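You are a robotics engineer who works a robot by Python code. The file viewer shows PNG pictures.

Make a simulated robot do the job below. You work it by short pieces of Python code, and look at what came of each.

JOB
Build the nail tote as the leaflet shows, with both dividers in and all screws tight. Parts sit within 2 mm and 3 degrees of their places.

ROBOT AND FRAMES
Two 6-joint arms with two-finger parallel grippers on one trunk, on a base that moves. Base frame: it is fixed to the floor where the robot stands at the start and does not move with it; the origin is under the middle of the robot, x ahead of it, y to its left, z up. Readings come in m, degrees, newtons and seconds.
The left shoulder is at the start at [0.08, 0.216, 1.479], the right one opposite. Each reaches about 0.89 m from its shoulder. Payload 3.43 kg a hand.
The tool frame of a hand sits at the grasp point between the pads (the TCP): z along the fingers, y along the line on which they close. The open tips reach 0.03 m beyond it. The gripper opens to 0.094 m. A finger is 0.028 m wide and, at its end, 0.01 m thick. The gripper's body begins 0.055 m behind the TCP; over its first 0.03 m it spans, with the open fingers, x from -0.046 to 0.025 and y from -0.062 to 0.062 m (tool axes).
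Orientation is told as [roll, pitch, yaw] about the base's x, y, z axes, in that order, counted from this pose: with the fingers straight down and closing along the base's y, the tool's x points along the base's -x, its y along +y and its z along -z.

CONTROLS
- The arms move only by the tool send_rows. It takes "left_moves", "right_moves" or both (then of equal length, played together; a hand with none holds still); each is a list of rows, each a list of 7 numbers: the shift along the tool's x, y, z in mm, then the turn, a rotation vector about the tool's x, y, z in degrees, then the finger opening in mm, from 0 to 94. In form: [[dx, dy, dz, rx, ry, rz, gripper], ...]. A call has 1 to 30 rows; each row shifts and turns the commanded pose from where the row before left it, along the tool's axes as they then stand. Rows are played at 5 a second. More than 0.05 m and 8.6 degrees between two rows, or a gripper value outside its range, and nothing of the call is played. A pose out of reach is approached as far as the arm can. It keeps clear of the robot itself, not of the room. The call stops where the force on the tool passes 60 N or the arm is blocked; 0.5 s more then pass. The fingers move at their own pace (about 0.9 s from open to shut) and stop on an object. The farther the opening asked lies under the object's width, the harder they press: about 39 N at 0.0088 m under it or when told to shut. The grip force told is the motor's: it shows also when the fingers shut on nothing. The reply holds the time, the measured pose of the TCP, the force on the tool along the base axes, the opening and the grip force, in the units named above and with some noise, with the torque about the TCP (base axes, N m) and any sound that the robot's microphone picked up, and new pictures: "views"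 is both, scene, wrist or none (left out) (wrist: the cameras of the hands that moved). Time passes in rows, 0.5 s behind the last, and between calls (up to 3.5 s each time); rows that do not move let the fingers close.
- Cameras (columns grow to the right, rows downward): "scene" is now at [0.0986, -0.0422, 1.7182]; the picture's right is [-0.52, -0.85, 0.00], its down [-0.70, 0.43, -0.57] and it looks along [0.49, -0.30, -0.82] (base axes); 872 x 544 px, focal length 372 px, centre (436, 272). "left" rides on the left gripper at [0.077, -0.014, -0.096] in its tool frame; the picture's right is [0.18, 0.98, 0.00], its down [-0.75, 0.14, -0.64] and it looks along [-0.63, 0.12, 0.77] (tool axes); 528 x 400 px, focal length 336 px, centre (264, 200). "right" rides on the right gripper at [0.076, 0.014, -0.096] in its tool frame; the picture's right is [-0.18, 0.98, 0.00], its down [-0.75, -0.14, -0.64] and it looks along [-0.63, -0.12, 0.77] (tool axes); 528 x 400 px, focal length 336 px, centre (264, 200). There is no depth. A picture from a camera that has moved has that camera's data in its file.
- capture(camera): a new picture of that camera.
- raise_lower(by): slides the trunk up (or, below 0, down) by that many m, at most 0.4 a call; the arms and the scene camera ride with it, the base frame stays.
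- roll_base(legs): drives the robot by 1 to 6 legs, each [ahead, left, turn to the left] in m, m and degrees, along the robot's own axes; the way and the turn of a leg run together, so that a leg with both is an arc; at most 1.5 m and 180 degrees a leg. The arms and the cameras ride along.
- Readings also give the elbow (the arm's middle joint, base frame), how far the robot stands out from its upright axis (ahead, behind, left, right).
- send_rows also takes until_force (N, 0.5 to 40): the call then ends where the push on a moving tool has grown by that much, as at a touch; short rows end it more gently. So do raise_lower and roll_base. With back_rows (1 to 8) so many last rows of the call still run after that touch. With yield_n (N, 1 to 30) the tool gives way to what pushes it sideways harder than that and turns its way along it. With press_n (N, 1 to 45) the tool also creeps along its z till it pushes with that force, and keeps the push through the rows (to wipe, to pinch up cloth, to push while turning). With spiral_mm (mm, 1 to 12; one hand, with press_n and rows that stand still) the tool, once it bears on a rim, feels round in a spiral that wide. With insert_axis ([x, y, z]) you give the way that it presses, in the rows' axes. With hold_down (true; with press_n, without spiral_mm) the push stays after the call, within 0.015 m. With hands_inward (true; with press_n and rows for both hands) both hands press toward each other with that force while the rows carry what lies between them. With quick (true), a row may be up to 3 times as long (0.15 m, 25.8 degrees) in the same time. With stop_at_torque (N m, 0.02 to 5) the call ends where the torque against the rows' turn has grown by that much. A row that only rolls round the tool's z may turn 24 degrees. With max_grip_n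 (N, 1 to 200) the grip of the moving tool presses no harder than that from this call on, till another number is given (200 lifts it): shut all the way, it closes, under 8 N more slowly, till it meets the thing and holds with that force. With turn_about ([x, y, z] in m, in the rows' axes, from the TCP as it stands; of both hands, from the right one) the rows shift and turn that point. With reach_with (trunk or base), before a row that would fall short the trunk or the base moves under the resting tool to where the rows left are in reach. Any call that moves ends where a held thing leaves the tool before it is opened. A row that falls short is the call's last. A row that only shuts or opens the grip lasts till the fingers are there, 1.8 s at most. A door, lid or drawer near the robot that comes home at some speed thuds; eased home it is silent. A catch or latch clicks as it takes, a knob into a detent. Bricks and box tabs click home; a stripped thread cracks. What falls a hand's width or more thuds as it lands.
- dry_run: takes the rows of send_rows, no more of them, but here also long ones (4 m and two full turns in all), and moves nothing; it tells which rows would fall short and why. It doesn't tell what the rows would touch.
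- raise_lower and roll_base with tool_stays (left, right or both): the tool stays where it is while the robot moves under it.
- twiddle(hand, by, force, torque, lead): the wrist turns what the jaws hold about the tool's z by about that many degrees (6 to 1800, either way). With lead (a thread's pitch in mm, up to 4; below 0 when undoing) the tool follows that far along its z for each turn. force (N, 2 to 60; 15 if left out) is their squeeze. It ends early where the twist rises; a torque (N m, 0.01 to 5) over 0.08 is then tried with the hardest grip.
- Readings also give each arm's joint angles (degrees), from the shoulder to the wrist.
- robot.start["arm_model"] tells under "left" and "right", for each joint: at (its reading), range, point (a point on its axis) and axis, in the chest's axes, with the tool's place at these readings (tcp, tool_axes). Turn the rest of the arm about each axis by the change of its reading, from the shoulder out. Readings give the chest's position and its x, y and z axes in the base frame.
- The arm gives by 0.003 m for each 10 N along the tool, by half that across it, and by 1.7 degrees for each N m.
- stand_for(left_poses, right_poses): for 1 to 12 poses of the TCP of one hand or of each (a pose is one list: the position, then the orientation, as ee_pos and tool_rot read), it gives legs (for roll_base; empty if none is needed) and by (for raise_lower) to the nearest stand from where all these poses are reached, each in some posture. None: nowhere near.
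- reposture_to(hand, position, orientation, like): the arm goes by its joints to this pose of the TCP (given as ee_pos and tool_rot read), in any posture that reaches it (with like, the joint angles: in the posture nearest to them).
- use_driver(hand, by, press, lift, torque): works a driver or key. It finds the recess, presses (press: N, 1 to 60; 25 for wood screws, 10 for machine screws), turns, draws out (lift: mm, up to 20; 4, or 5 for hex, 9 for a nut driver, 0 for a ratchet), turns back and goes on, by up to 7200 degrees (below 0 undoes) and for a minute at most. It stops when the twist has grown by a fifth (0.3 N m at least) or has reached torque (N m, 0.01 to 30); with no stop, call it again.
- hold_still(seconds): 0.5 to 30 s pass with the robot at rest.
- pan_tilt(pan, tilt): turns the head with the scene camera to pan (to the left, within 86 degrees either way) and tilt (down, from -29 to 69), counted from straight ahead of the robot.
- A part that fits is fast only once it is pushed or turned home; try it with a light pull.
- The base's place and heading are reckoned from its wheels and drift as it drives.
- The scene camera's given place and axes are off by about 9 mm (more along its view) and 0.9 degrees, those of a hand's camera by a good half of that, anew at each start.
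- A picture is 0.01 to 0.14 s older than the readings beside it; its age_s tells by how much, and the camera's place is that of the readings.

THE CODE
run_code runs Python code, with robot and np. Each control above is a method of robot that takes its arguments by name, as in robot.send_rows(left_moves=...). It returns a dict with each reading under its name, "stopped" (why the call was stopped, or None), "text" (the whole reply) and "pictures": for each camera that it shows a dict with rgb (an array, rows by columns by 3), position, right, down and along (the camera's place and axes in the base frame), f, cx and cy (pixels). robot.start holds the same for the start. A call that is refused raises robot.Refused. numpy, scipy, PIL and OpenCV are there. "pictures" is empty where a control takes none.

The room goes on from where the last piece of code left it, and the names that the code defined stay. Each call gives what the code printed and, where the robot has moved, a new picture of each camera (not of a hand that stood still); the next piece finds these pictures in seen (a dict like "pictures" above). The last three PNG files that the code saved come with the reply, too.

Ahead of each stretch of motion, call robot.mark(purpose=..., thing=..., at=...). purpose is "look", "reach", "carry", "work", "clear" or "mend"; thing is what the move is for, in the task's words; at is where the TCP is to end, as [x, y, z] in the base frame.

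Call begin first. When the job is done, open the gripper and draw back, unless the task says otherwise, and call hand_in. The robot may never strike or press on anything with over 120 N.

Request:
begin()

```text
The code runs in /workdir/runs/start0.
t: 0.0
left_ee_pos: [0.531, -0.0354, 1.0688]
left_tool_rot: [-0.1, 0.0, 0.0]
left_force: [0.3, 1.4, 0.7]
left_wrist_torque: [0.01, 0.03, 0.03]
left_grip_width: 0.0941
left_grip_force: 0.1
left_joint angles: [-29.1, 29.3, 0.0, 84.4, 0.0, -113.7, 29.1]
left_elbow: [0.2629, 0.1148, 1.1798]
right_ee_pos: [0.2426, -0.7032, 1.0177]
right_tool_rot: [0.0, 0.1, 0.0]
right_force: [-0.4, -0.5, 0.3]
right_wrist_torque: [-0.03, 0.01, -0.03]
right_grip_width: 0.0942
right_grip_force: 0.0
right_joint angles: [71.6, 27.1, 0.0, 78.6, 0.0, -105.8, -71.6]
right_elbow: [0.1411, -0.405, 1.1762]
trunk travel left (down, up): [-0.81, 0.03]
robot x, y, heading: [-0.0004, 0.0002, 0.0]
stands out: [0.583, 0.332, 0.31, 0.765]
chest position: [0.0005, -0.0003, 1.4775]
chest axes: [[1.0, 0.0, -0.0002], [0.0, 1.0, 0.0002], [0.0002, -0.0002, 1.0]]
head pan, tilt: [-31.6, 55.2]
at 0 s; pictures: scene, right, left
```

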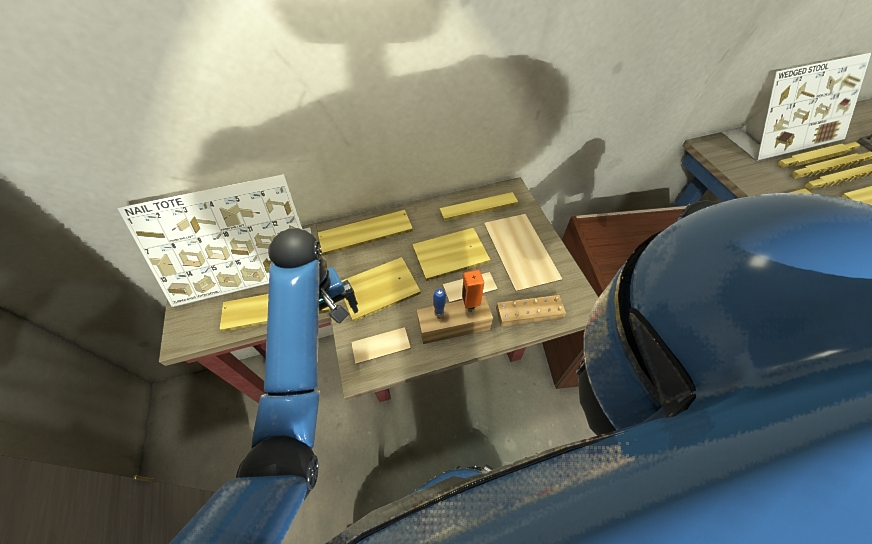

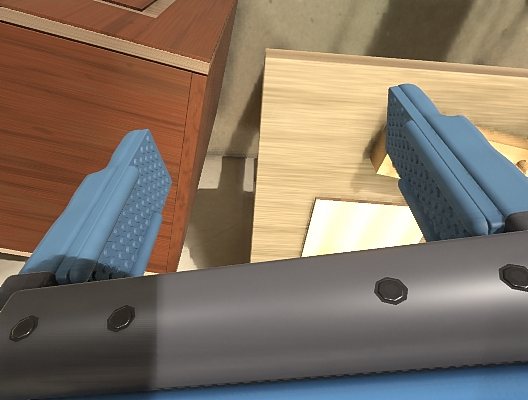

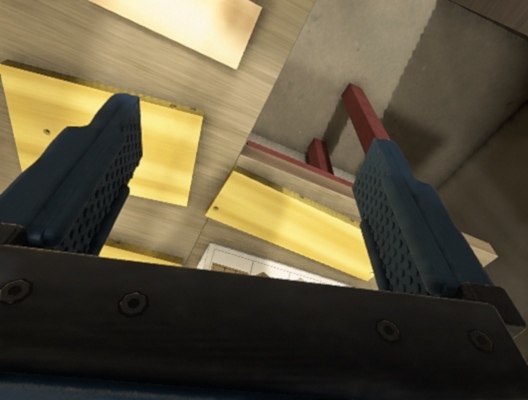

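```python
from PIL import Image
import json
print(robot.start.keys())
print(robot.start['text'])
print(robot.start['arm_model'])
p=robot.start['pictures']['scene']
print({k:v for k,v in p.items() if k!='rgb'})
def crop(p,box,s,name):
    im=Image.fromarray(p['rgb'] if isinstance(p,dict) else p).crop(box)
    im=im.resize((int(im.width*s),int(im.height*s)),Image.LANCZOS); im.save(name)
crop(p,(110,165,320,320),6,'a.png')
crop(p,(300,170,600,400),4,'b.png')
```

```text
dict_keys(['stopped', 'text', 't', 'left_ee_pos', 'left_tool_rot', 'left_force', 'left_wrist_torque', 'left_grip_width', 'left_grip_force', 'left_joint angles', 'left_elbow', 'right_ee_pos', 'right_tool_rot', 'right_force', 'right_wrist_torque', 'right_grip_width', 'right_grip_force', 'right_joint angles', 'right_elbow', 'trunk travel left (down, up)', 'robot x, y, heading', 'stands out', 'chest position', 'chest axes', 'head pan, tilt', 'pictures', 'arm_model'])
t: 0.0
left_ee_pos: [0.531, -0.0354, 1.0688]
left_tool_rot: [-0.1, 0.0, 0.0]
left_force: [0.3, 1.4, 0.7]
left_wrist_torque: [0.01, 0.03, 0.03]
left_grip_width: 0.0941
left_grip_force: 0.1
left_joint angles: [-29.1, 29.3, 0.0, 84.4, 0.0, -113.7, 29.1]
left_elbow: [0.2629, 0.1148, 1.1798]
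right_ee_pos: [0.2426, -0.7032, 1.0177]
right_tool_rot: [0.0, 0.1, 0.0]
right_force: [-0.4, -0.5, 0.3]
right_wrist_torque: [-0.03, 0.01, -0.03]
right_grip_width: 0.0942
right_grip_force: 0.0
right_joint angles: [71.6, 27.1, 0.0, 78.6, 0.0, -105.8, -71.6]
right_elbow: [0.1411, -0.405, 1.1762]
trunk travel left (down, up): [-0.81, 0.03]
robot x, y, heading: [-0.0004, 0.0002, 0.0]
stands out: [0.583, 0.332, 0.31, 0.765]
chest position: [0.0005, -0.0003, 1.4775]
chest axes: [[1.0, 0.0, -0.0002], [0.0, 1.0, 0.0002], [0.0002, -0.0002, 1.0]]
head pan, tilt: [-31.6, 55.2]
{'left': {'at': [-29.07, 29.33, 0.0, 84.41, 0.0, -113.74, 29.07], 'range': [[-107.0, 107.0], [-66.0, 124.0], [0.0, 0.0], [2.0, 147.0], [-164.0, 164.0], [-115.0, 115.0], [-172.0, 172.0]], 'point': [[0.0797, 0.2159, 0.1021], [0.0797, 0.2159, 0.0002], [0.1263, 0.19, -0.0946], [0.2631, 0.1139, -0.2976], [0.3575, 0.0614, -0.2905], [0.5302, -0.0346, -0.2036], [0.5302, -0.0346, -0.2736]], 'axis': [[-0.0002, 0.0002, 1.0], [-0.4859, -0.874, 0.0001], [0.0, 0.0, 0.0], [-0.4859, -0.874, 0.0001], [-0.8, 0.4447, -0.4028], [-0.4859, -0.874, 0.0], [-0.0002, 0.0001, 1.0]], 'slides': [False, False, False, False, False, False, False], 'tcp': [0.5303, -0.0346, -0.4086], 'tool_axes': [[-1.0, -0.0001, -0.0002], [-0.0001, 1.0, -0.0001], [0.0002, -0.0001, -1.0]]}, 'right': {'at': [71.62, 27.13, 0.0, 78.65, -0.01, -105.77, -71.61], 'range': [[-107.0, 107.0], [-66.0, 124.0], [0.0, 0.0], [2.0, 147.0], [-164.0, 164.0], [-115.0, 115.0], [-172.0, 172.0]], 'point': [[0.0797, -0.2154, 0.1021], [0.0797, -0.2154, 0.0003], [0.0954, -0.2625, -0.0965], [0.1423, -0.4035, -0.3054], [0.1763, -0.5059, -0.3133], [0.2418, -0.7031, -0.2546], [0.2418, -0.7031, -0.3246]], 'axis': [[0.0002, -0.0002, -1.0], [-0.949, -0.3154, -0.0001], [0.0, 0.0, 0.0], [-0.949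, -0.3154, -0.0001], [0.3034, -0.9132, 0.2721], [-0.949, -0.3153, 0.0], [0.0001, -0.0003, -1.0]], 'slides': [False, False, False, False, False, False, False], 'tcp': [0.2419, -0.7031, -0.4596], 'tool_axes': [[-1.0, 0.0001, -0.0001], [0.0001, 1.0, -0.0003], [0.0001, -0.0003, -1.0]]}}
{'position': array([ 0.0986, -0.0422,  1.7182]), 'right': array([-0.5236, -0.852 ,  0.    ]), 'down': array([-0.6993,  0.4298, -0.5711]), 'along': array([ 0.4866, -0.299 , -0.8209]), 'f': 372.2, 'cx': 436.0, 'cy': 272.0, 'age_s': 0.039}
at 0 s; pictures: a.png, b.png
```

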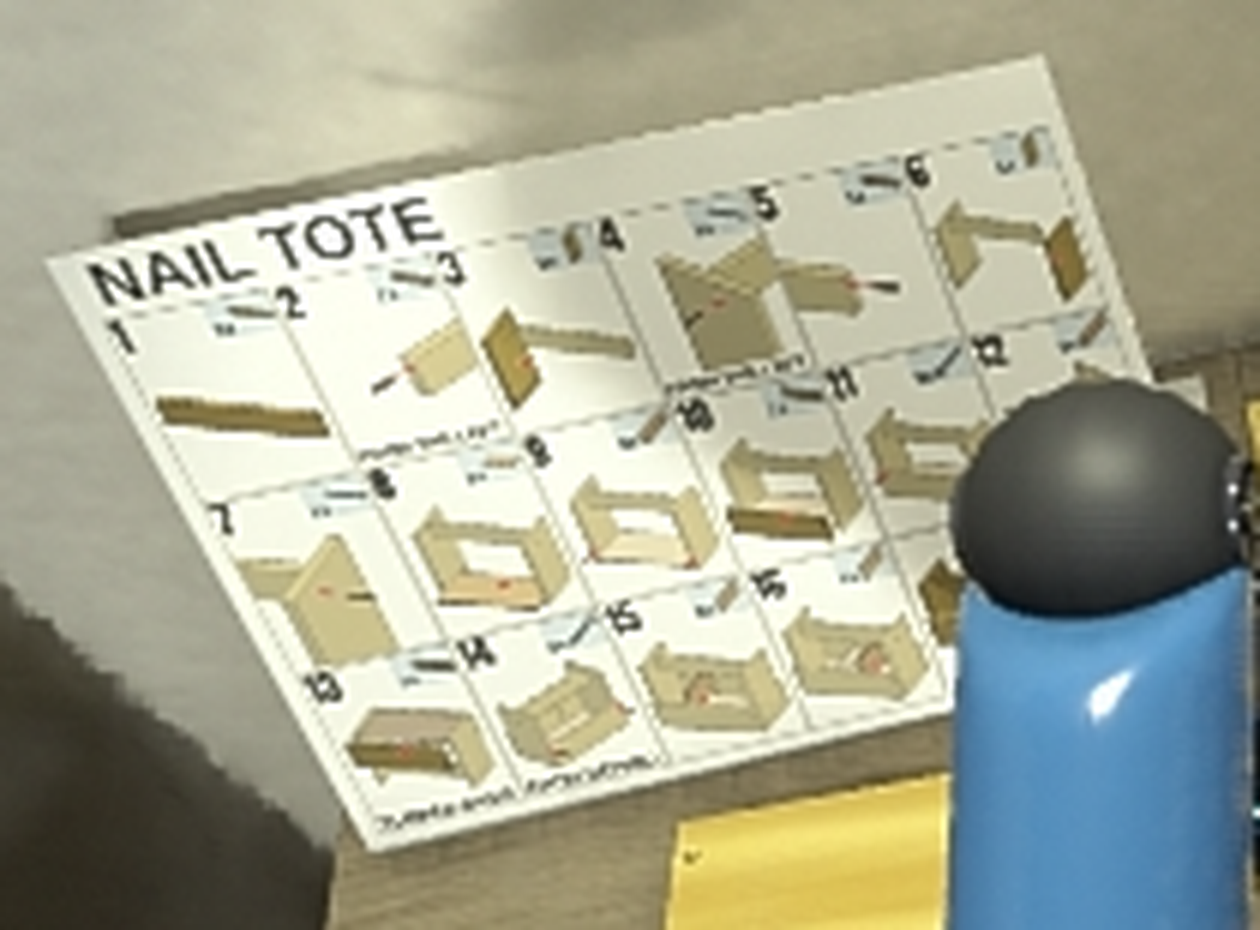

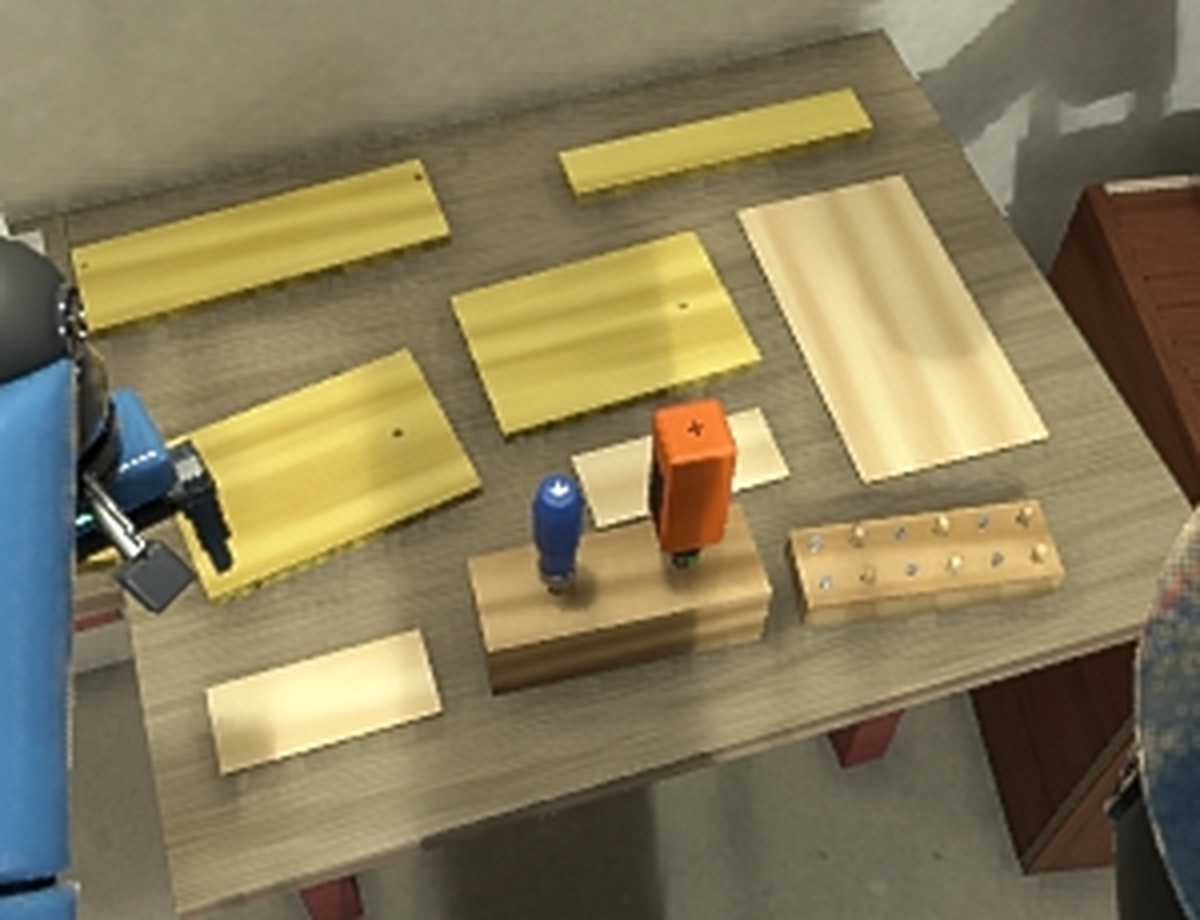

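```python
import time, cv2
from scipy.spatial.transform import Rotation as Rot
def ray(p,u,v):
    d=p['along']+p['right']*(u-p['cx'])/p['f']+p['down']*(v-p['cy'])/p['f']
    return np.array(p['position'],float), d/np.linalg.norm(d)
def onz(p,u,v,z):
    o,d=ray(p,u,v); return o+d*(z-o[2])/d[2]
def proj(p,X):
    X=np.asarray(X,float)-p['position']
    z=X@p['along']
    return np.stack([p['cx']+p['f']*(X@p['right'])/z, p['cy']+p['f']*(X@p['down'])/z],-1)
def tri(*obs):
    A=np.zeros((3,3));b=np.zeros(3)
    rs=[ray(*o) for o in obs]
    for o,d in rs:
        M=np.eye(3)-np.outer(d,d);A+=M;b+=M@o
    X=np.linalg.solve(A,b)
    return X,[np.linalg.norm(np.cross(X-o,d)) for o,d in rs]
S0=robot.start['pictures']['scene'];L0=robot.start['pictures']['left'];R0=robot.start['pictures']['right']
for P in (L0,R0): print({k:v for k,v in P.items() if k!='rgb'})
np.set_printoptions(precision=4,suppress=True,linewidth=150)
print(tri((S0,300+222/4,170+772/4),(L0,238,69)))
print(tri((S0,300+208/4,170+690/4),(L0,262,7)))
print(tri((S0,300+208/4,170+690/4),(L0,238,69)))
print(tri((S0,300+213/4,170+598/4),(L0,204,113)))
print(tri((S0,300+1046/4,170+436/4),(R0,316,198)))
crop(L0,(0,0,528,400),2.5,'a.png');crop(R0,(0,0,528,400),2.5,'b.png')
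```

```text
{'position': array([ 0.4558, -0.0483,  1.166 ]), 'right': array([-0.1831,  0.9831,  0.0017]), 'down': array([0.7543, 0.1394, 0.6416]), 'along': array([ 0.6305,  0.1188, -0.7671]), 'f': 335.7, 'cx': 264.0, 'cy': 200.0, 'age_s': 0.03}
{'position': array([ 0.1669, -0.6886,  1.1146]), 'right': array([ 1.846e-01,  9.828e-01, -6.000e-04]), 'down': array([ 0.754 , -0.1411,  0.6415]), 'along': array([ 0.6303, -0.1189, -0.7672]), 'f': 335.7, 'cx': 264.0, 'cy': 200.0, 'age_s': 0.029}
(array([ 0.8283, -0.0597,  0.0841]), [np.float64(0.0010859768530035224), np.float64(0.0010859768530035098)])
(array([ 0.4917, -0.0526,  0.949 ]), [np.float64(0.010724040173760316), np.float64(0.01072404017376029)])
(array([ 0.6119, -0.0616,  0.7102]), [np.float64(0.008090592740116235), np.float64(0.008090592740116271)])
(array([ 0.7517, -0.1094,  0.5789]), [np.float64(0.002965598610661303), np.float64(0.0029655986106614947)])
(array([ 0.4239, -0.6746,  0.8101]), [np.float64(0.0012200084972827762), np.float64(0.00122000849728275)])
at 0 s; pictures: a.png, b.png
```

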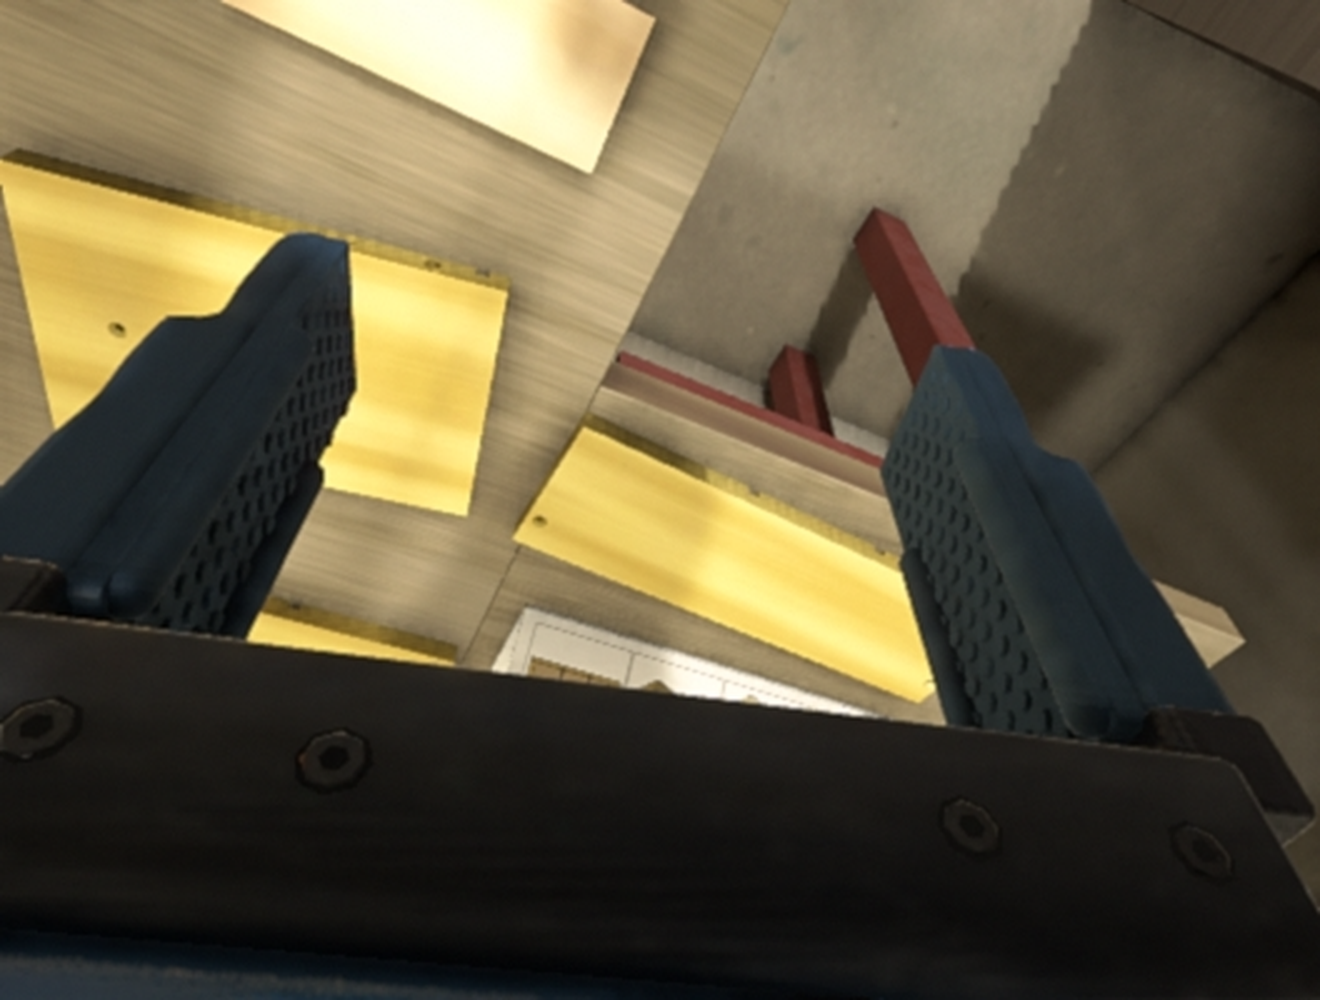

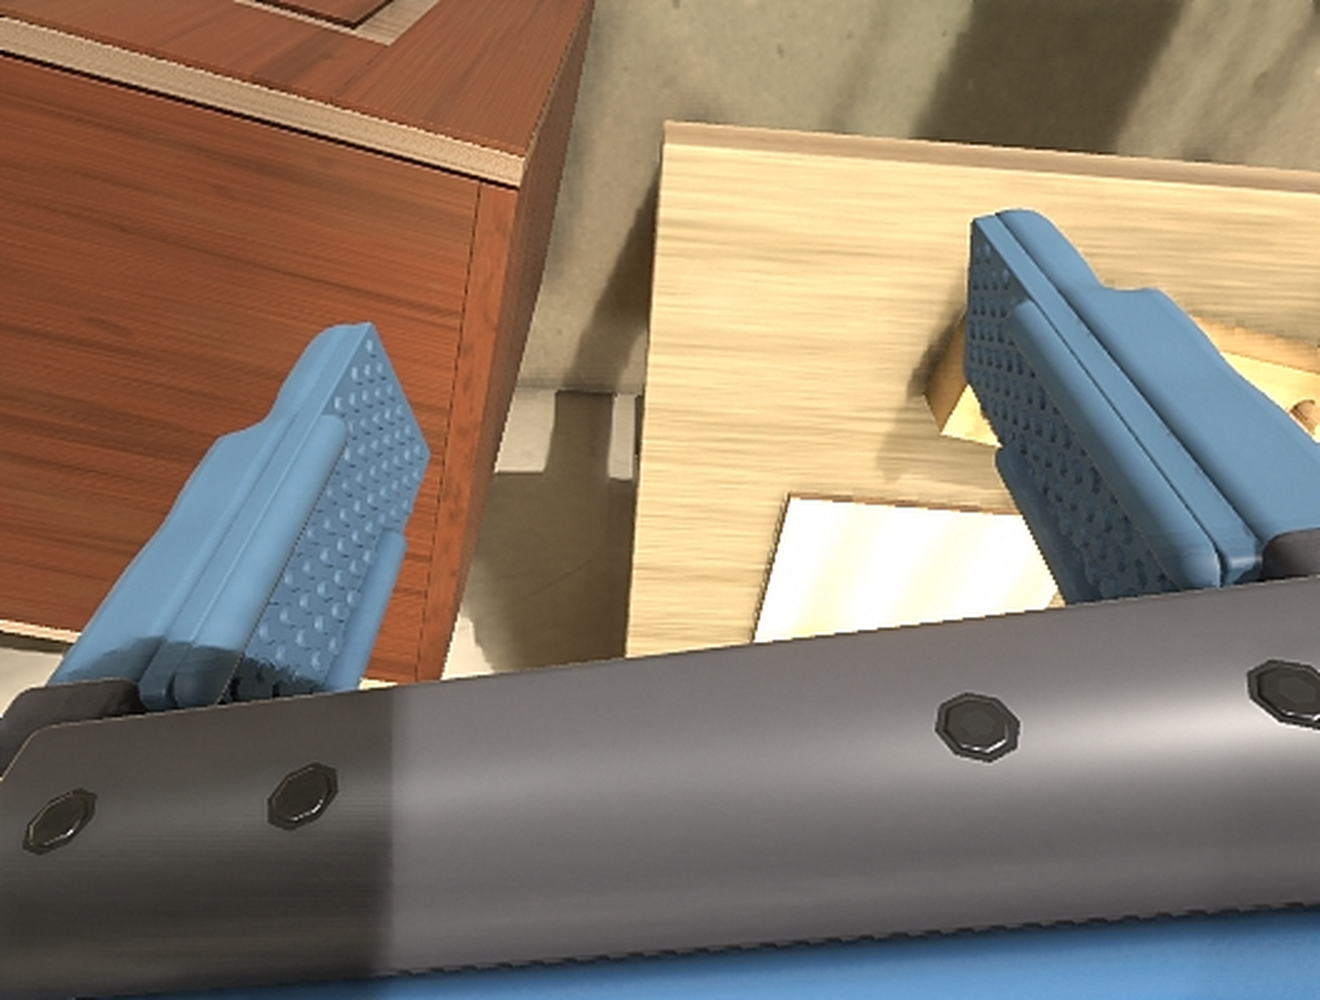

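```python
def topview(p,z,x0,x1,y0,y1,res,name=None,grid=0.1):
    xs=np.arange(x1,x0,-res);ys=np.arange(y1,y0,-res)
    X,Y=np.meshgrid(xs,ys,indexing='ij')
    uv=proj(p,np.stack([X,Y,np.full_like(X,z)],-1)).astype(np.float32)
    im=cv2.remap(p['rgb'],uv[...,0]-0.5,uv[...,1]-0.5,cv2.INTER_CUBIC)
    im=np.ascontiguousarray(im)
    if grid:
        for x in np.arange(np.ceil(x0/grid)*grid,x1,grid):
            r=int(round((x1-x)/res));cv2.line(im,(0,r),(12,r),(255,0,0),1);cv2.putText(im,'%.2f'%x,(14,r+4),0,0.4,(255,0,0),1)
            for y in np.arange(np.ceil(y0/grid)*grid,y1,grid):
                c=int(round((y1-y)/res));cv2.drawMarker(im,(c,r),(255,0,0),cv2.MARKER_CROSS,5,1)
        for y in np.arange(np.ceil(y0/grid)*grid,y1,grid):
            c=int(round((y1-y)/res));cv2.putText(im,'%.2f'%y,(c-15,12),0,0.4,(255,0,0),1)
    if name: Image.fromarray(im).save(name)
    return im
print(tri((S0,300+208/4,170+690/4),(L0,238,69)))
print(tri((S0,300+222/4,170+772/4),(L0,262,7)))
print(tri((S0,300+398/4,170+433/4),(L0,117/2.5,328/2.5)))
print(tri((S0,300+480/4,170+485/4),(L0,0/2.5,160/2.5)))
def avgcap(cam,n=8):
    ims=[]
    for i in range(n):
        r=robot.capture(camera=cam); P=r['pictures'][cam]; ims.append(P['rgb'].astype(np.float32))
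    P=dict(P);P['rgb']=np.clip(np.mean(ims,0)+0.5,0,255).astype(np.uint8);P['ims']=ims
    return P
S0a=avgcap('scene',4)
print(np.std(S0a['ims'],0).mean())
topview(S0a,0.81,0.0,1.1,-1.0,0.5,0.001,'a.png');
```

```text
(array([ 0.6119, -0.0616,  0.7102]), [np.float64(0.008090592740116235), np.float64(0.008090592740116271)])
(array([ 0.524 , -0.0443,  0.7683]), [np.float64(0.00754259790780632), np.float64(0.007542597907806309)])
(array([ 0.697 , -0.276 ,  0.7876]), [np.float64(0.00738606149000487), np.float64(0.0073860614900049535)])
(array([ 0.6226, -0.3071,  0.7871]), [np.float64(0.005567202027743107), np.float64(0.005567202027743149)])
0.61683095
at 0 s; pictures: a.png
```

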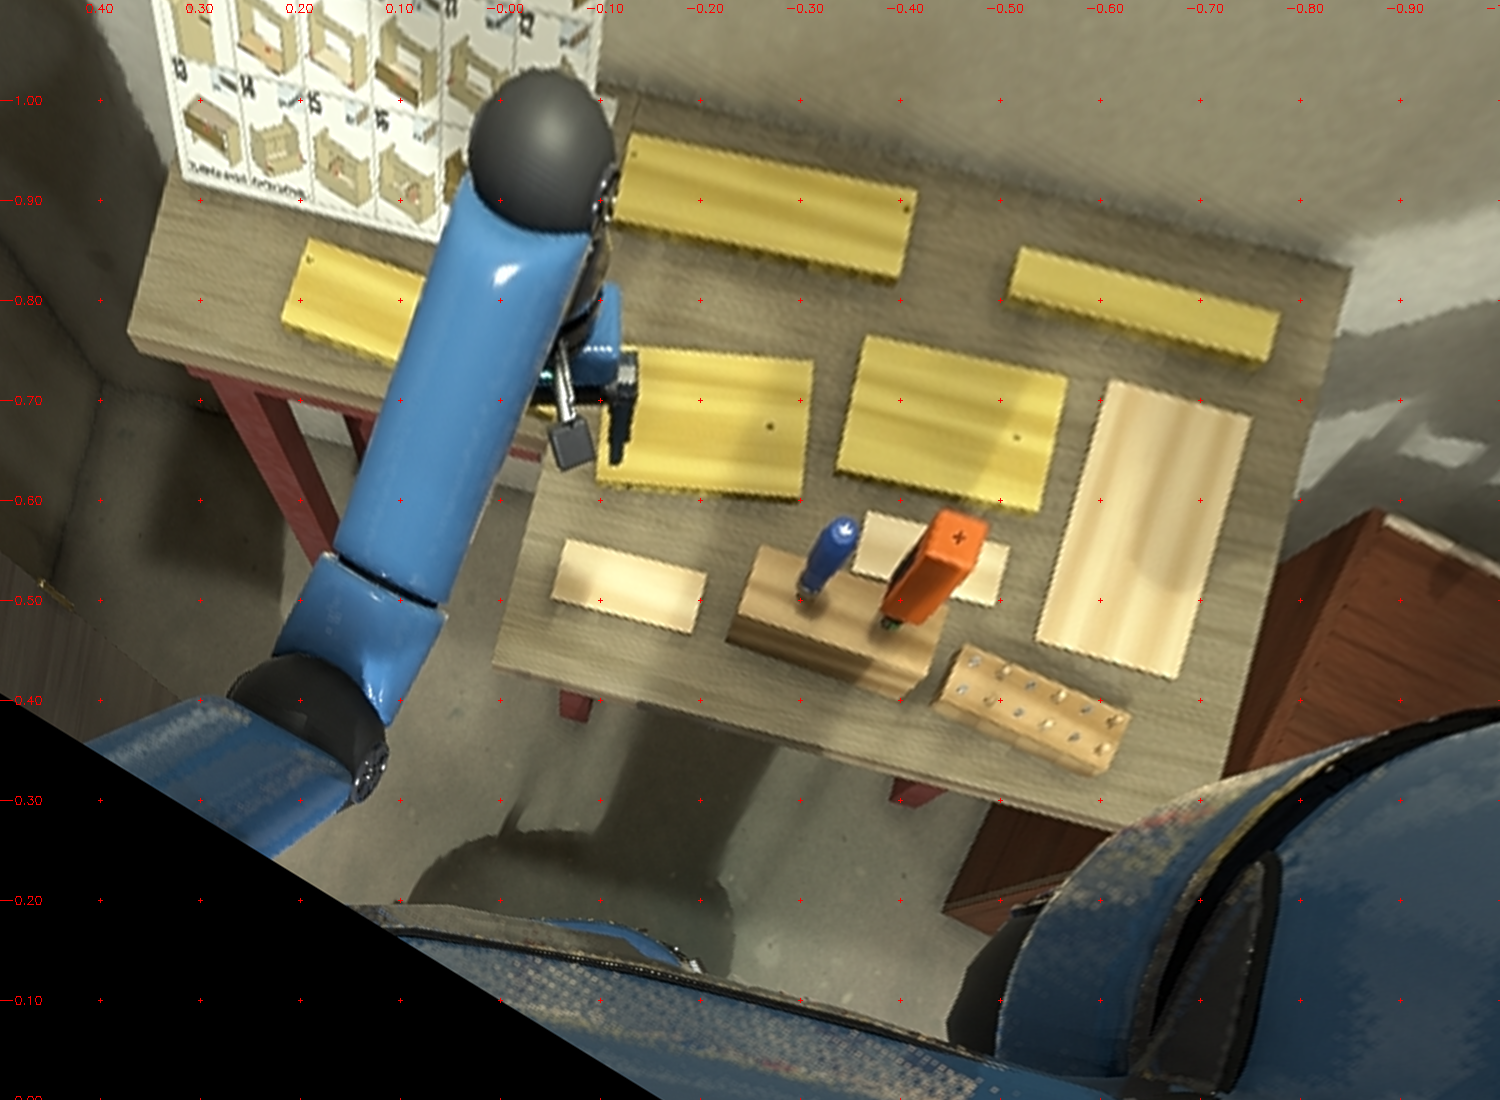

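```python
from scipy.optimize import least_squares
zt=0.79
BL=onz(S0,172,307,zt);BR=onz(L0,209.6,243.2,zt);print(BL,BR,np.linalg.norm(BL-BR))
def f(s):
    o,d=ray(S0,118,208);TL=o+d*s[0]
    o,d=ray(S0,283.7,174.2);TR=o+d*s[1]
    e=(TR-TL);h=TL-BL
    return [e[2],e@h/np.linalg.norm(e)],TL,TR
s=least_squares(lambda s:f(s)[0],[1,1]).x
_,TL,TR=f(s);print(TL,TR,np.linalg.norm(TR-TL),np.linalg.norm(TL-BL),np.degrees(np.arctan2(*(TL-TR)[[0,1]])))
for uv in [(384,400),(516,361)]: print('leg',onz(S0,*uv,0))
for uv in [(344.5,398),(521,178),(160,361)]: print('corner',onz(S0,*uv,zt))
print('base',onz(S0,470,467,0.2),onz(S0,430,480,0.2))
AM=robot.start['arm_model']
R_DOWN=np.array([[-1,0,0],[0,1,0],[0,0,-1.]]).T
def rpy2R(rpy): return Rot.from_euler('xyz',rpy,degrees=True).as_matrix()@R_DOWN
def R2rpy(R): return Rot.from_matrix(R@R_DOWN.T).as_euler('xyz',degrees=True)
JI=[0,1,3,4,5,6]
def fk(h,q,allpts=False):
    m=AM[h];R=np.eye(3);t=np.zeros(3);pts=[]
    for i in JI:
        a=np.array(m['axis'][i]);a=a/np.linalg.norm(a);p=np.array(m['point'][i])
        pts.append(R@p+t)
        Ri=Rot.from_rotvec(a*np.radians(q[i]-m['at'][i])).as_matrix()
        t=t+R@(p-Ri@p);R=R@Ri
    P=R@np.array(m['tcp'])+t;A=R@np.array(m['tool_axes']).T
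    return (P,A,pts) if allpts else (P,A)
for h in ('left','right'):
    q=np.zeros(7)
    P,A,pts=fk(h,q,True);print(h,P,A,np.array(pts),sep='\n')
```

```text
[0.9394 0.3247 0.79  ] [ 0.8716 -0.0607  0.79  ] 0.3913365837773679
[1.0848 0.2899 1.0421] [ 0.9902 -0.106   1.0421] 0.4071067725521474 0.29311891205498747 13.44892568579635
leg [ 0.6378 -0.0965  0.    ]
leg [ 0.4698 -0.723   0.    ]
corner [0.4451 0.009  0.79  ]
corner [ 0.8443 -0.8681  0.79  ]
corner [0.7846 0.3801 0.79  ]
base [ 0.1967 -0.2477  0.2   ] [ 0.2374 -0.1022  0.2   ]
left
[ 0.0798  0.2157 -0.8848]
[[-1.     -0.      0.0002]
 [-0.      1.     -0.0003]
 [-0.0002 -0.0003 -1.    ]]
[[ 0.0797  0.2159  0.1021]
 [ 0.0797  0.2159  0.0002]
 [ 0.1167  0.2158 -0.3622]
 [ 0.0798  0.2158 -0.464 ]
 [ 0.0797  0.2157 -0.6798]
 [ 0.0797  0.2157 -0.7498]]
right
[ 0.0798 -0.2156 -0.8848]
[[-1.     -0.0001  0.0001]
 [-0.0001  1.     -0.0003]
 [-0.0001 -0.0003 -1.    ]]
[[ 0.0797 -0.2154  0.1021]
 [ 0.0797 -0.2154  0.0003]
 [ 0.1167 -0.2155 -0.3622]
 [ 0.0798 -0.2155 -0.4638]
 [ 0.0797 -0.2156 -0.6798]
 [ 0.0797 -0.2156 -0.7498]]
at 0 s; pictures: none, as the robot has not moved
```

```python
from scipy.spatial.transform import Slerp
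last=robot.start
def U(v): v=np.asarray(v,float); return v/np.linalg.norm(v)
def pose(h,r=None):
    r=r or last
    return np.array(r[h+'_ee_pos'],float),rpy2R(r[h+'_tool_rot'])
def Rzy(z,y):
    z=U(z);y=np.asarray(y,float);y=U(y-z*(y@z));return np.column_stack([np.cross(y,z),y,z])
def Rzx(z,x):
    z=U(z);x=np.asarray(x,float);x=U(x-z*(x@z));return np.column_stack([x,np.cross(z,x),z])
def rv(v): return Rot.from_rotvec(np.radians(np.asarray(v,float))).as_matrix()
def ang(A,B): return np.degrees(Rot.from_matrix(A.T@B).magnitude())
def chest(r=None):
    r=r or last
    return np.array(r['chest position'],float),np.array(r['chest axes'],float).T
# analytic IK (chest frame), all wrist branches
L1=np.hypot(0.3622,0.037);L2=np.hypot(0.3176,0.037);A1=np.arctan2(0.037,0.3622);A2=np.arctan2(0.037,0.3176)
def _sg(h): return 1 if h=='left' else -1
def ik_all(h,P,R,ch=None):
    cp,cR=ch or chest()
    p=cR.T@(P-cp);A=cR.T@R;s=_sg(h)
    w=p-0.205*A[:,2]-np.array([0.0797,0.2157*s,0.0002])
    d=np.linalg.norm(w);out=[]
    if d>L1+L2-1e-4 or d<0.1: return out
    ce=(d*d-L1*L1-L2*L2)/(2*L1*L2);e=np.arccos(np.clip(ce,-1,1))
    for back in (0,1):
        yaw=np.arctan2(w[1],w[0])+np.pi*back;yaw=(yaw+np.pi)%(2*np.pi)-np.pi
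        rr=np.hypot(w[0],w[1])*(1-2*back)
        for ee in (e,):
            th=np.arctan2(rr,-w[2])-np.arctan2(L2*np.sin(ee),L1+L2*np.cos(ee))
            q2=th-A1;q4=ee+A1+A2
            Rf=rv([0,0,np.degrees(yaw)])@rv([0,-np.degrees(q2+q4),0])
            M=Rf.T@A@R_DOWN.T
            # M = Rz(s*q5) Ry(-q6) Rz(s*q7)
            a,b,c=Rot.from_matrix(M).as_euler('ZYZ',degrees=True)
            for (a_,b_,c_) in ((a,b,c),(a+180,-b,c+180)):
                wr=lambda x:(x+180)%360-180
                out.append(np.array([s*np.degrees(yaw),np.degrees(q2),0,np.degrees(q4),s*wr(a_),-b_,s*wr(c_)]))
    return out
RNG=np.array(AM['left']['range'])
def margin(q): return min(min(q[i]-RNG[i,0],RNG[i,1]-q[i]) for i in JI)
def ik(h,P,R,q0=None,ch=None):
    sols=ik_all(h,P,R,ch)
    if not sols: return None
    if q0 is None: return max(sols,key=margin)
    return min(sols,key=lambda q:np.abs(q-q0).sum())
import warnings;warnings.filterwarnings('ignore')
for h in ('left','right'):
    print(ik(h,*pose(h),np.array(last[h+'_joint angles'])),last[h+'_joint angles'])
    q=np.array([20,30,0,70,40,-50,60.]);P,A=fk(h,q);print(ik(h,P,A,q,(np.zeros(3),np.eye(3))))

def dense(start,wps,blend):
    """start=(P,R,g); wps list of (P,R,g). Returns densely sampled, corner-rounded path."""
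    pts=[start]+list(wps);Ps=[];Qs=[];Gs=[]
    for a,b in zip(pts[:-1],pts[1:]):
        L=max(np.linalg.norm(b[0]-a[0])/0.048,ang(a[1],b[1])/8.2,abs(b[2]-a[2])/25,1e-3)
        n=max(int(np.ceil(L*40)),1);t=np.arange(n)/n
        Ps.append(a[0]+np.outer(t,b[0]-a[0]));Gs.append(a[2]+t*(b[2]-a[2]))
        Qs.append(Slerp([0,1],Rot.from_matrix([a[1],b[1]]))(t).as_quat().reshape(-1,4))
    P=np.vstack(Ps+[pts[-1][0][None]]);G=np.concatenate(Gs+[[pts[-1][2]]]);Q=np.vstack(Qs+[Rot.from_matrix(pts[-1][1]).as_quat()[None]])
    for i in range(1,len(Q)):
        if Q[i]@Q[i-1]<0:Q[i]*=-1
    k=int(blend*40)
    if k>0 and len(wps)>1:
        def sm(X):
            Xp=np.concatenate([np.repeat(X[:1],k,0),X,np.repeat(X[-1:],k,0)]);Xp=np.concatenate([np.repeat(X[:1],k,0),Xp,np.repeat(X[-1:],k,0)])
            c=np.cumsum(np.concatenate([np.zeros_like(Xp[:1]),Xp]),0);return (c[2*k+1:]-c[:-2*k-1])/(2*k+1)
        P=sm(P);Q=sm(Q);G=sm(G)
    return P,Rot.from_quat(Q),G
def plan(start,wps,speed=1.0,blend=0.6,n=None):
    P,Q,G=dense(start,wps,blend)
    ds=np.maximum(np.maximum(np.linalg.norm(np.diff(P,axis=0),axis=1)/0.048,np.degrees((Q[:-1].inv()*Q[1:]).magnitude())/8.2),np.abs(np.diff(G))/25)+1e-9
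    s=np.concatenate([[0],np.cumsum(ds)]);S=s[-1]
    if n is None: n=max(int(np.ceil(S/speed+ (1.0 if S/speed>1.5 else 0))),1)
    w=np.ones(n)
    if n>=3 and S/(n-1.0)<=1.0: w[0]=0.55;w[-1]=0.45
    tt=np.cumsum(w)/w.sum()*S
    idx=np.interp(tt,s,np.arange(len(s)));idx[-1]=len(s)-1
    Rs=Slerp(np.arange(len(s)),Q)(idx).as_matrix().reshape(-1,3,3)
    out=[(np.array([np.interp(i,np.arange(len(s)),P[:,j]) for j in range(3)]),R,float(np.interp(i,np.arange(len(s)),G))) for i,R in zip(idx,Rs)]
    return out
def torows(start,path):
    P,R=start[0],start[1];rows=[]
    for P1,R1,g in path:
        d=R.T@(P1-P)*1000;r=np.degrees(Rot.from_matrix(R.T@R1).as_rotvec())
        rows.append([float(x) for x in (*d,*r,np.clip(g,0,94))]);P,R=P1,R1
    return rows
def checkpath(h,path,q0=None,ch=None,verbose=True):
    q=np.array(last[h+'_joint angles']) if q0 is None else q0;mm=999;mj=0;qs=[]
    for i,(P,R,g) in enumerate(path):
        q1=ik(h,P,R,q,ch)
        if q1 is None:
            if verbose:print(h,'out of reach at row',i,P)
            return None
        mm=min(mm,margin(q1));mj=max(mj,np.abs(q1-q).max());q=q1;qs.append(q)
    if verbose:print(h,'rows',len(path),'min margin %.1f max step %.1f'%(mm,mj),'end',q.round(0))
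    return qs
GR={'left':94.,'right':94.}
CAMT={}
for h,P in (('left',L0),('right',R0)):
    p,R=pose(h,robot.start);CAMT[h]=(R.T@(P['position']-p),R.T@np.column_stack([P['right'],P['down'],P['along']]))
print(CAMT)
def vcam(h,P,R):
    t,M=CAMT[h];A=R@M
    return dict(position=P+R@t,right=A[:,0],down=A[:,1],along=A[:,2],f=335.7,cx=264,cy=200)
hd=U([0.972,-0.233,0]);lv=np.array([-hd[1],hd[0],0]);Z=np.array([0,0,1.])
BRc=BL+(TR-TL)
Rl=Rzy(hd*np.cos(np.radians(62))-Z*np.sin(np.radians(62)),lv)
for P in ([0.78,0.15,1.04],[0.75,0.16,1.05]):
    P=np.array(P);print(ik('left',P,Rl),proj(vcam('left',P,Rl),[TL,TR,BL,BRc]))
print(tri((S0,572,216.3),(R0,178,272)),onz(S0,572,216.3,0.8),onz(S0,572,216.3,0.7))
```

```text
[ -29.0561   29.3953    0.       84.2749    0.1003 -113.606    29.0963] [-29.1, 29.3, 0.0, 84.4, 0.0, -113.7, 29.1]
[ 20.0088  30.0328   0.      69.9008  40.0569 -49.9507  59.9376]
[  71.5236   27.1176    0.       78.6522   -0.091  -105.787   -71.5483] [71.6, 27.1, 0.0, 78.6, 0.0, -105.8, -71.6]
[ 19.9767  30.0181   0.      69.9562  39.9969 -49.9605  59.986 ]
{'left': (array([ 0.0752, -0.0131, -0.0972]), array([[ 0.1831, -0.7543, -0.6305],
       [ 0.9831,  0.1383,  0.1201],
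       [-0.0034, -0.6418,  0.7669]])), 'right': (array([ 0.0759,  0.0146, -0.0968]), array([[-0.1846, -0.7529, -0.6316],
       [ 0.9828, -0.1411, -0.1189],
       [ 0.0003, -0.6428,  0.7661]]))}
[ -4.0586  47.0038   0.      43.0588   4.9828 -62.4604 -10.6387] [[401.1794 305.9709]
 [ 26.4484 265.7362]
 [460.9358  42.2216]
 [ 44.6032 -46.3856]]
[ -3.279   39.2089   0.      59.3464   5.0554 -70.9884 -10.6737] [[385.0835 299.3546]
 [ 40.7567 261.7463]
 [438.026   57.3101]
 [ 58.9104 -20.4481]]
(array([ 0.6332, -0.9428,  0.7269]), [np.float64(0.006697101166908382), np.float64(0.006697101166908133)]) [ 0.5979 -0.8845  0.8   ] [ 0.6523 -0.9762  0.7   ]
at 0 s; pictures: none, as the robot has not moved
```

```python
LOG=[]
def upd(r,show=True):
    global last
    last=r;LOG.append({k:v for k,v in r.items() if k!='pictures'})
    if show: brief(r)
    return r
def brief(r,hs=('left','right')):
    print('t',r['t'],'stopped:',r['stopped'])
    for h in hs: print(' ',h,r[h+'_ee_pos'],r[h+'_tool_rot'],'F',r[h+'_force'],'T',r[h+'_wrist_torque'],'w',r[h+'_grip_width'],'gf',r[h+'_grip_force'])
    known=('t:','left_','right_','trunk travel','robot x','stands out','chest ','head pan')
    for l in r['text'].split('\n'):
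        if l.strip() and not l.startswith(known): print('  >',l)
def fix(h,wps):
    out=[];P,R=pose(h);g=GR[h]
    for w in wps:
        w=list(w)+[None]*(3-len(w))
        P=P if w[0] is None else np.array(w[0],float);R=R if w[1] is None else w[1];g=g if w[2] is None else float(w[2])
        out.append((P,R,g))
    return out
def go(left=None,right=None,speed=0.85,blend=0.6,views='none',dry=False,force=False,tail=0,show=True,starts=None,**kw):
    W={h:fix(h,w) for h,w in (('left',left),('right',right)) if w}
    st={h:(starts[h] if starts and h in starts else pose(h))+(GR[h],) for h in W}
    n=max(len(plan(st[h],W[h],speed,blend)) for h in W)
    paths={h:plan(st[h],W[h],speed,blend,n) for h in W}
    ok=True
    for h in W:
        qs=checkpath(h,paths[h],verbose=show or dry)
        if qs is None or min(margin(q) for q in qs)<0.5: ok=False
    rows={h:torows(st[h],paths[h]) for h in W}
    for h in W: rows[h]+= [[0,0,0,0,0,0,rows[h][-1][6]]]*tail
    n+=tail
    if dry:
        if n<=30: print(robot.dry_run(**{h+'_moves':rows[h] for h in W})['text'][:900])
        return paths
    if not ok and not force: raise RuntimeError('path not ok')
    for i in range(0,n,30):
        r=robot.send_rows(**{h+'_moves':rows[h][i:i+30] for h in W},views=views if i+30>=n else 'none',**kw)
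        for h in W: GR[h]=rows[h][min(i+29,n-1)][6]
        upd(r,show and (i+30>=n or r['stopped'] is not None))
        if r['stopped']: break
    return r
Rl=Rzy(hd*np.cos(np.radians(59))-Z*np.sin(np.radians(59)),lv)
Pl=np.array([0.765,0.16,1.02]);print(proj(vcam('left',Pl,Rl),[TL,TR,BL,BRc]))
go(left=[(Pl,Rl)],dry=True)
robot.mark(purpose='look',thing='leaflet',at=Pl.tolist())
r=go(left=[(Pl,Rl)])
LF=[avgcap('left',6)];S1=avgcap('scene',4)
def big(P,name,s=2.5,rot=False,box=None):
    im=Image.fromarray(P['rgb'] if isinstance(P,dict) else P)
    if box: im=im.crop(box)
    im=im.resize((int(im.width*s),int(im.height*s)),Image.LANCZOS)
    if rot: im=im.rotate(180)
    im.save(name)
big(LF[0],'a.png',3,True)
```

```text
[[388.7251 311.1377]
 [ 26.5223 273.1311]
 [454.0759  54.3228]
 [ 34.4415 -32.7815]]
left rows 9 min margin 4.0 max step 8.3 end [ -3.  41.   0.  50.   6. -60. -12.]
every row is in reach
left rows 9 min margin 4.0 max step 8.3 end [ -3.  41.   0.  50.   6. -60. -12.]
t 2.5 stopped: None
  left [0.7629, 0.1614, 1.0196] [0.5, -30.7, -13.8] F [-1.0, 0.1, -0.6] T [0.02, -0.02, 0.02] w 0.0941 gf 0.0
  right [0.2426, -0.7035, 1.0173] [0.0, 0.1, 0.0] F [0.2, -0.6, 0.0] T [0.01, 0.02, -0.01] w 0.0942 gf 0.0
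  > left joints allow a turn about the tool's z of: [160.0, -180.0]
at 2 s; pictures: scene, left, a.png
```

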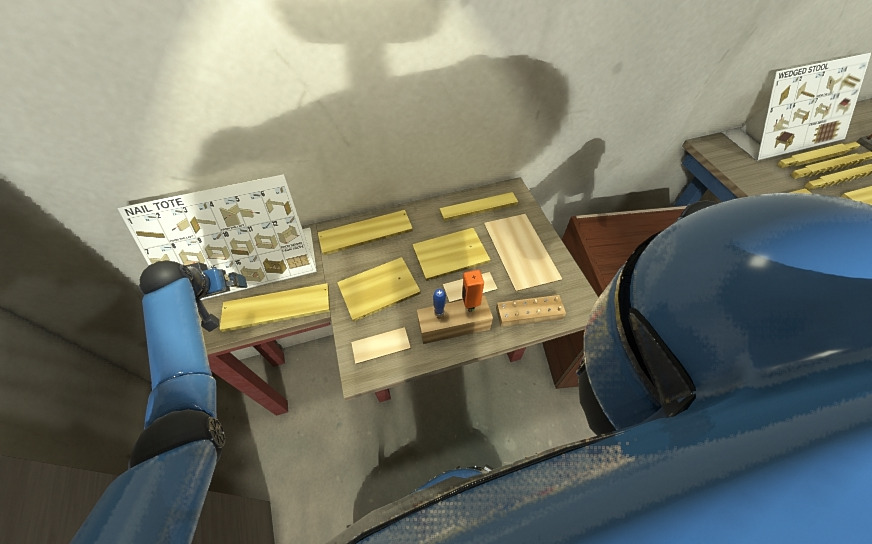

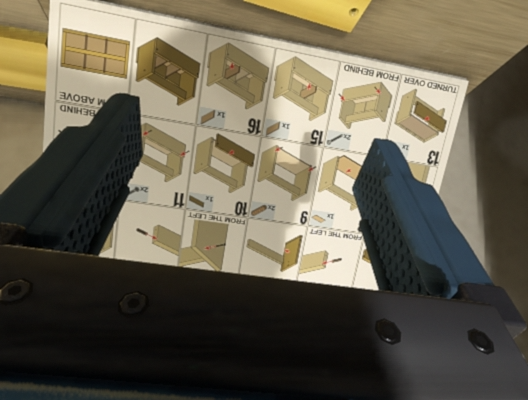

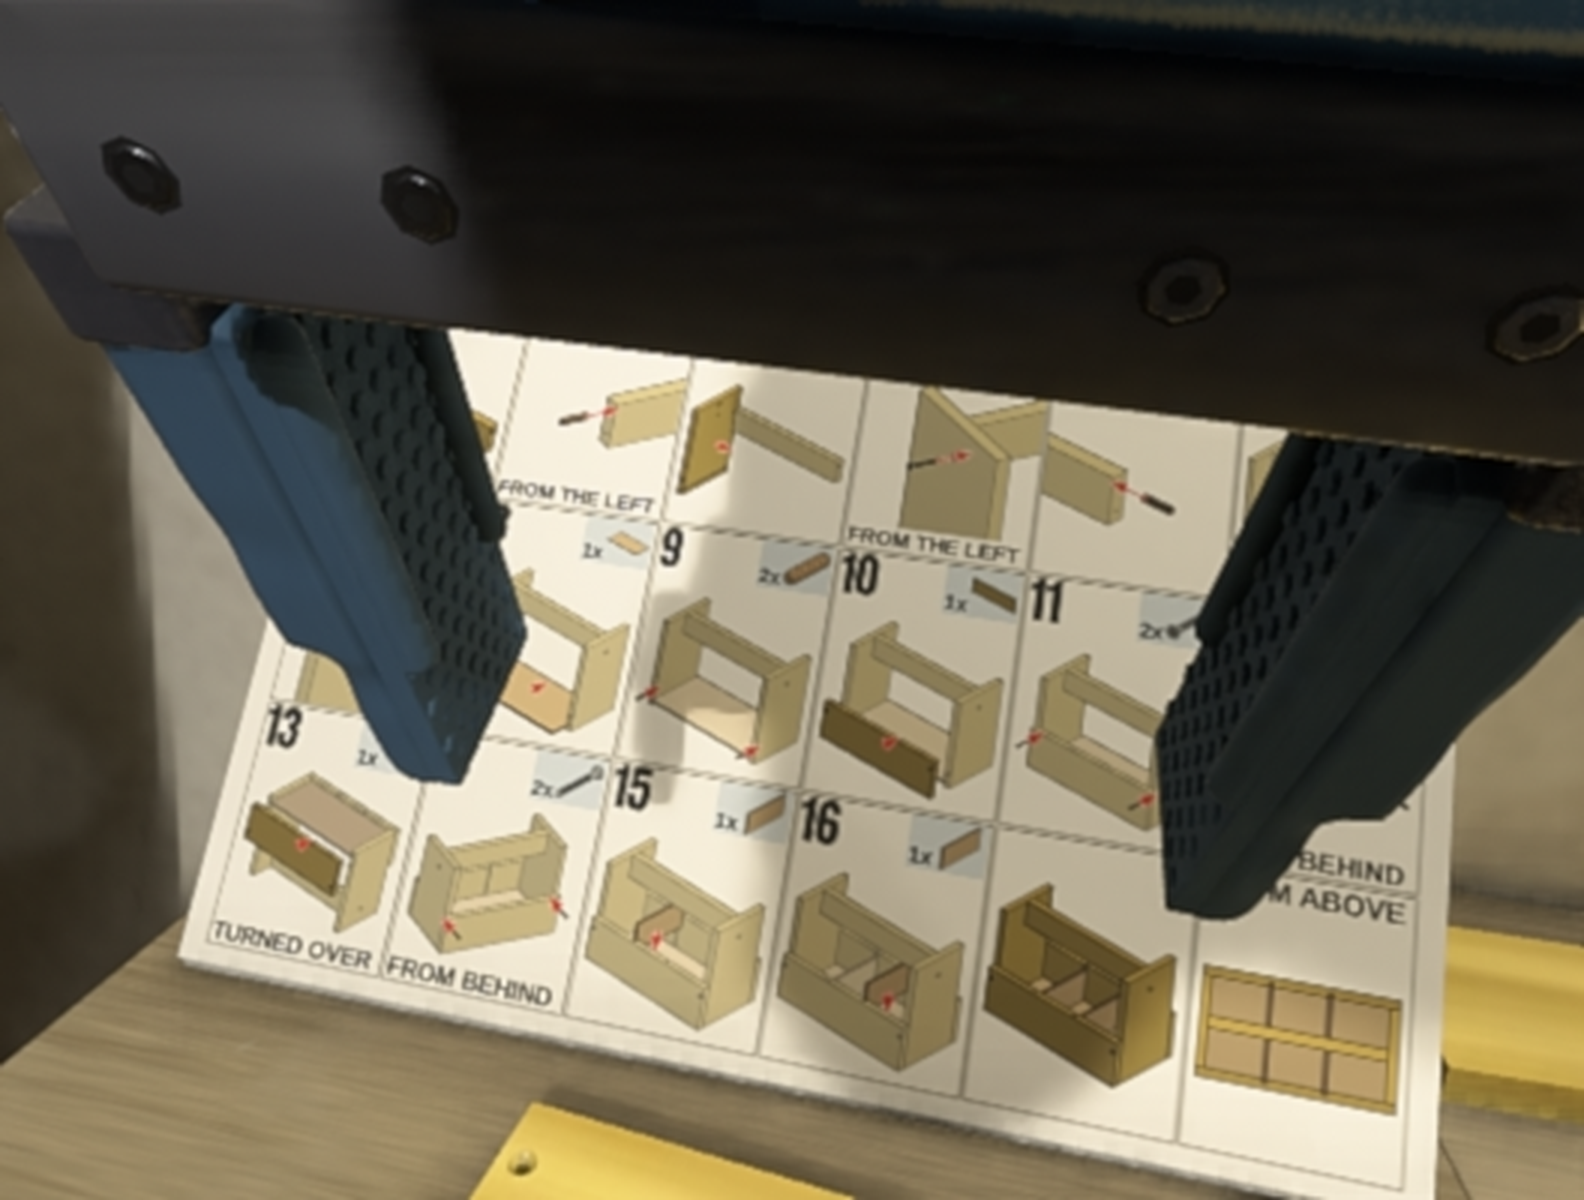

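```python
def sharp(P,amt=1.0,sig=1.0):
    a=np.mean(P['ims'],0) if 'ims' in P else P['rgb'].astype(np.float32)
    b=cv2.GaussianBlur(a,(0,0),sig);return np.clip(a+amt*(a-b),0,255).astype(np.uint8)
LF[0]=avgcap('left',16)
sh=sharp(LF[0],1.3,1.0)
big(sh,'a.png',7,True,(110,190,370,290))
big(sh,'b.png',6,True,(120,110,380,220))
big(sh,'c.png',6,True,(50,20,280,140))
```

```text
at 2 s; pictures: a.png, b.png, c.png
```

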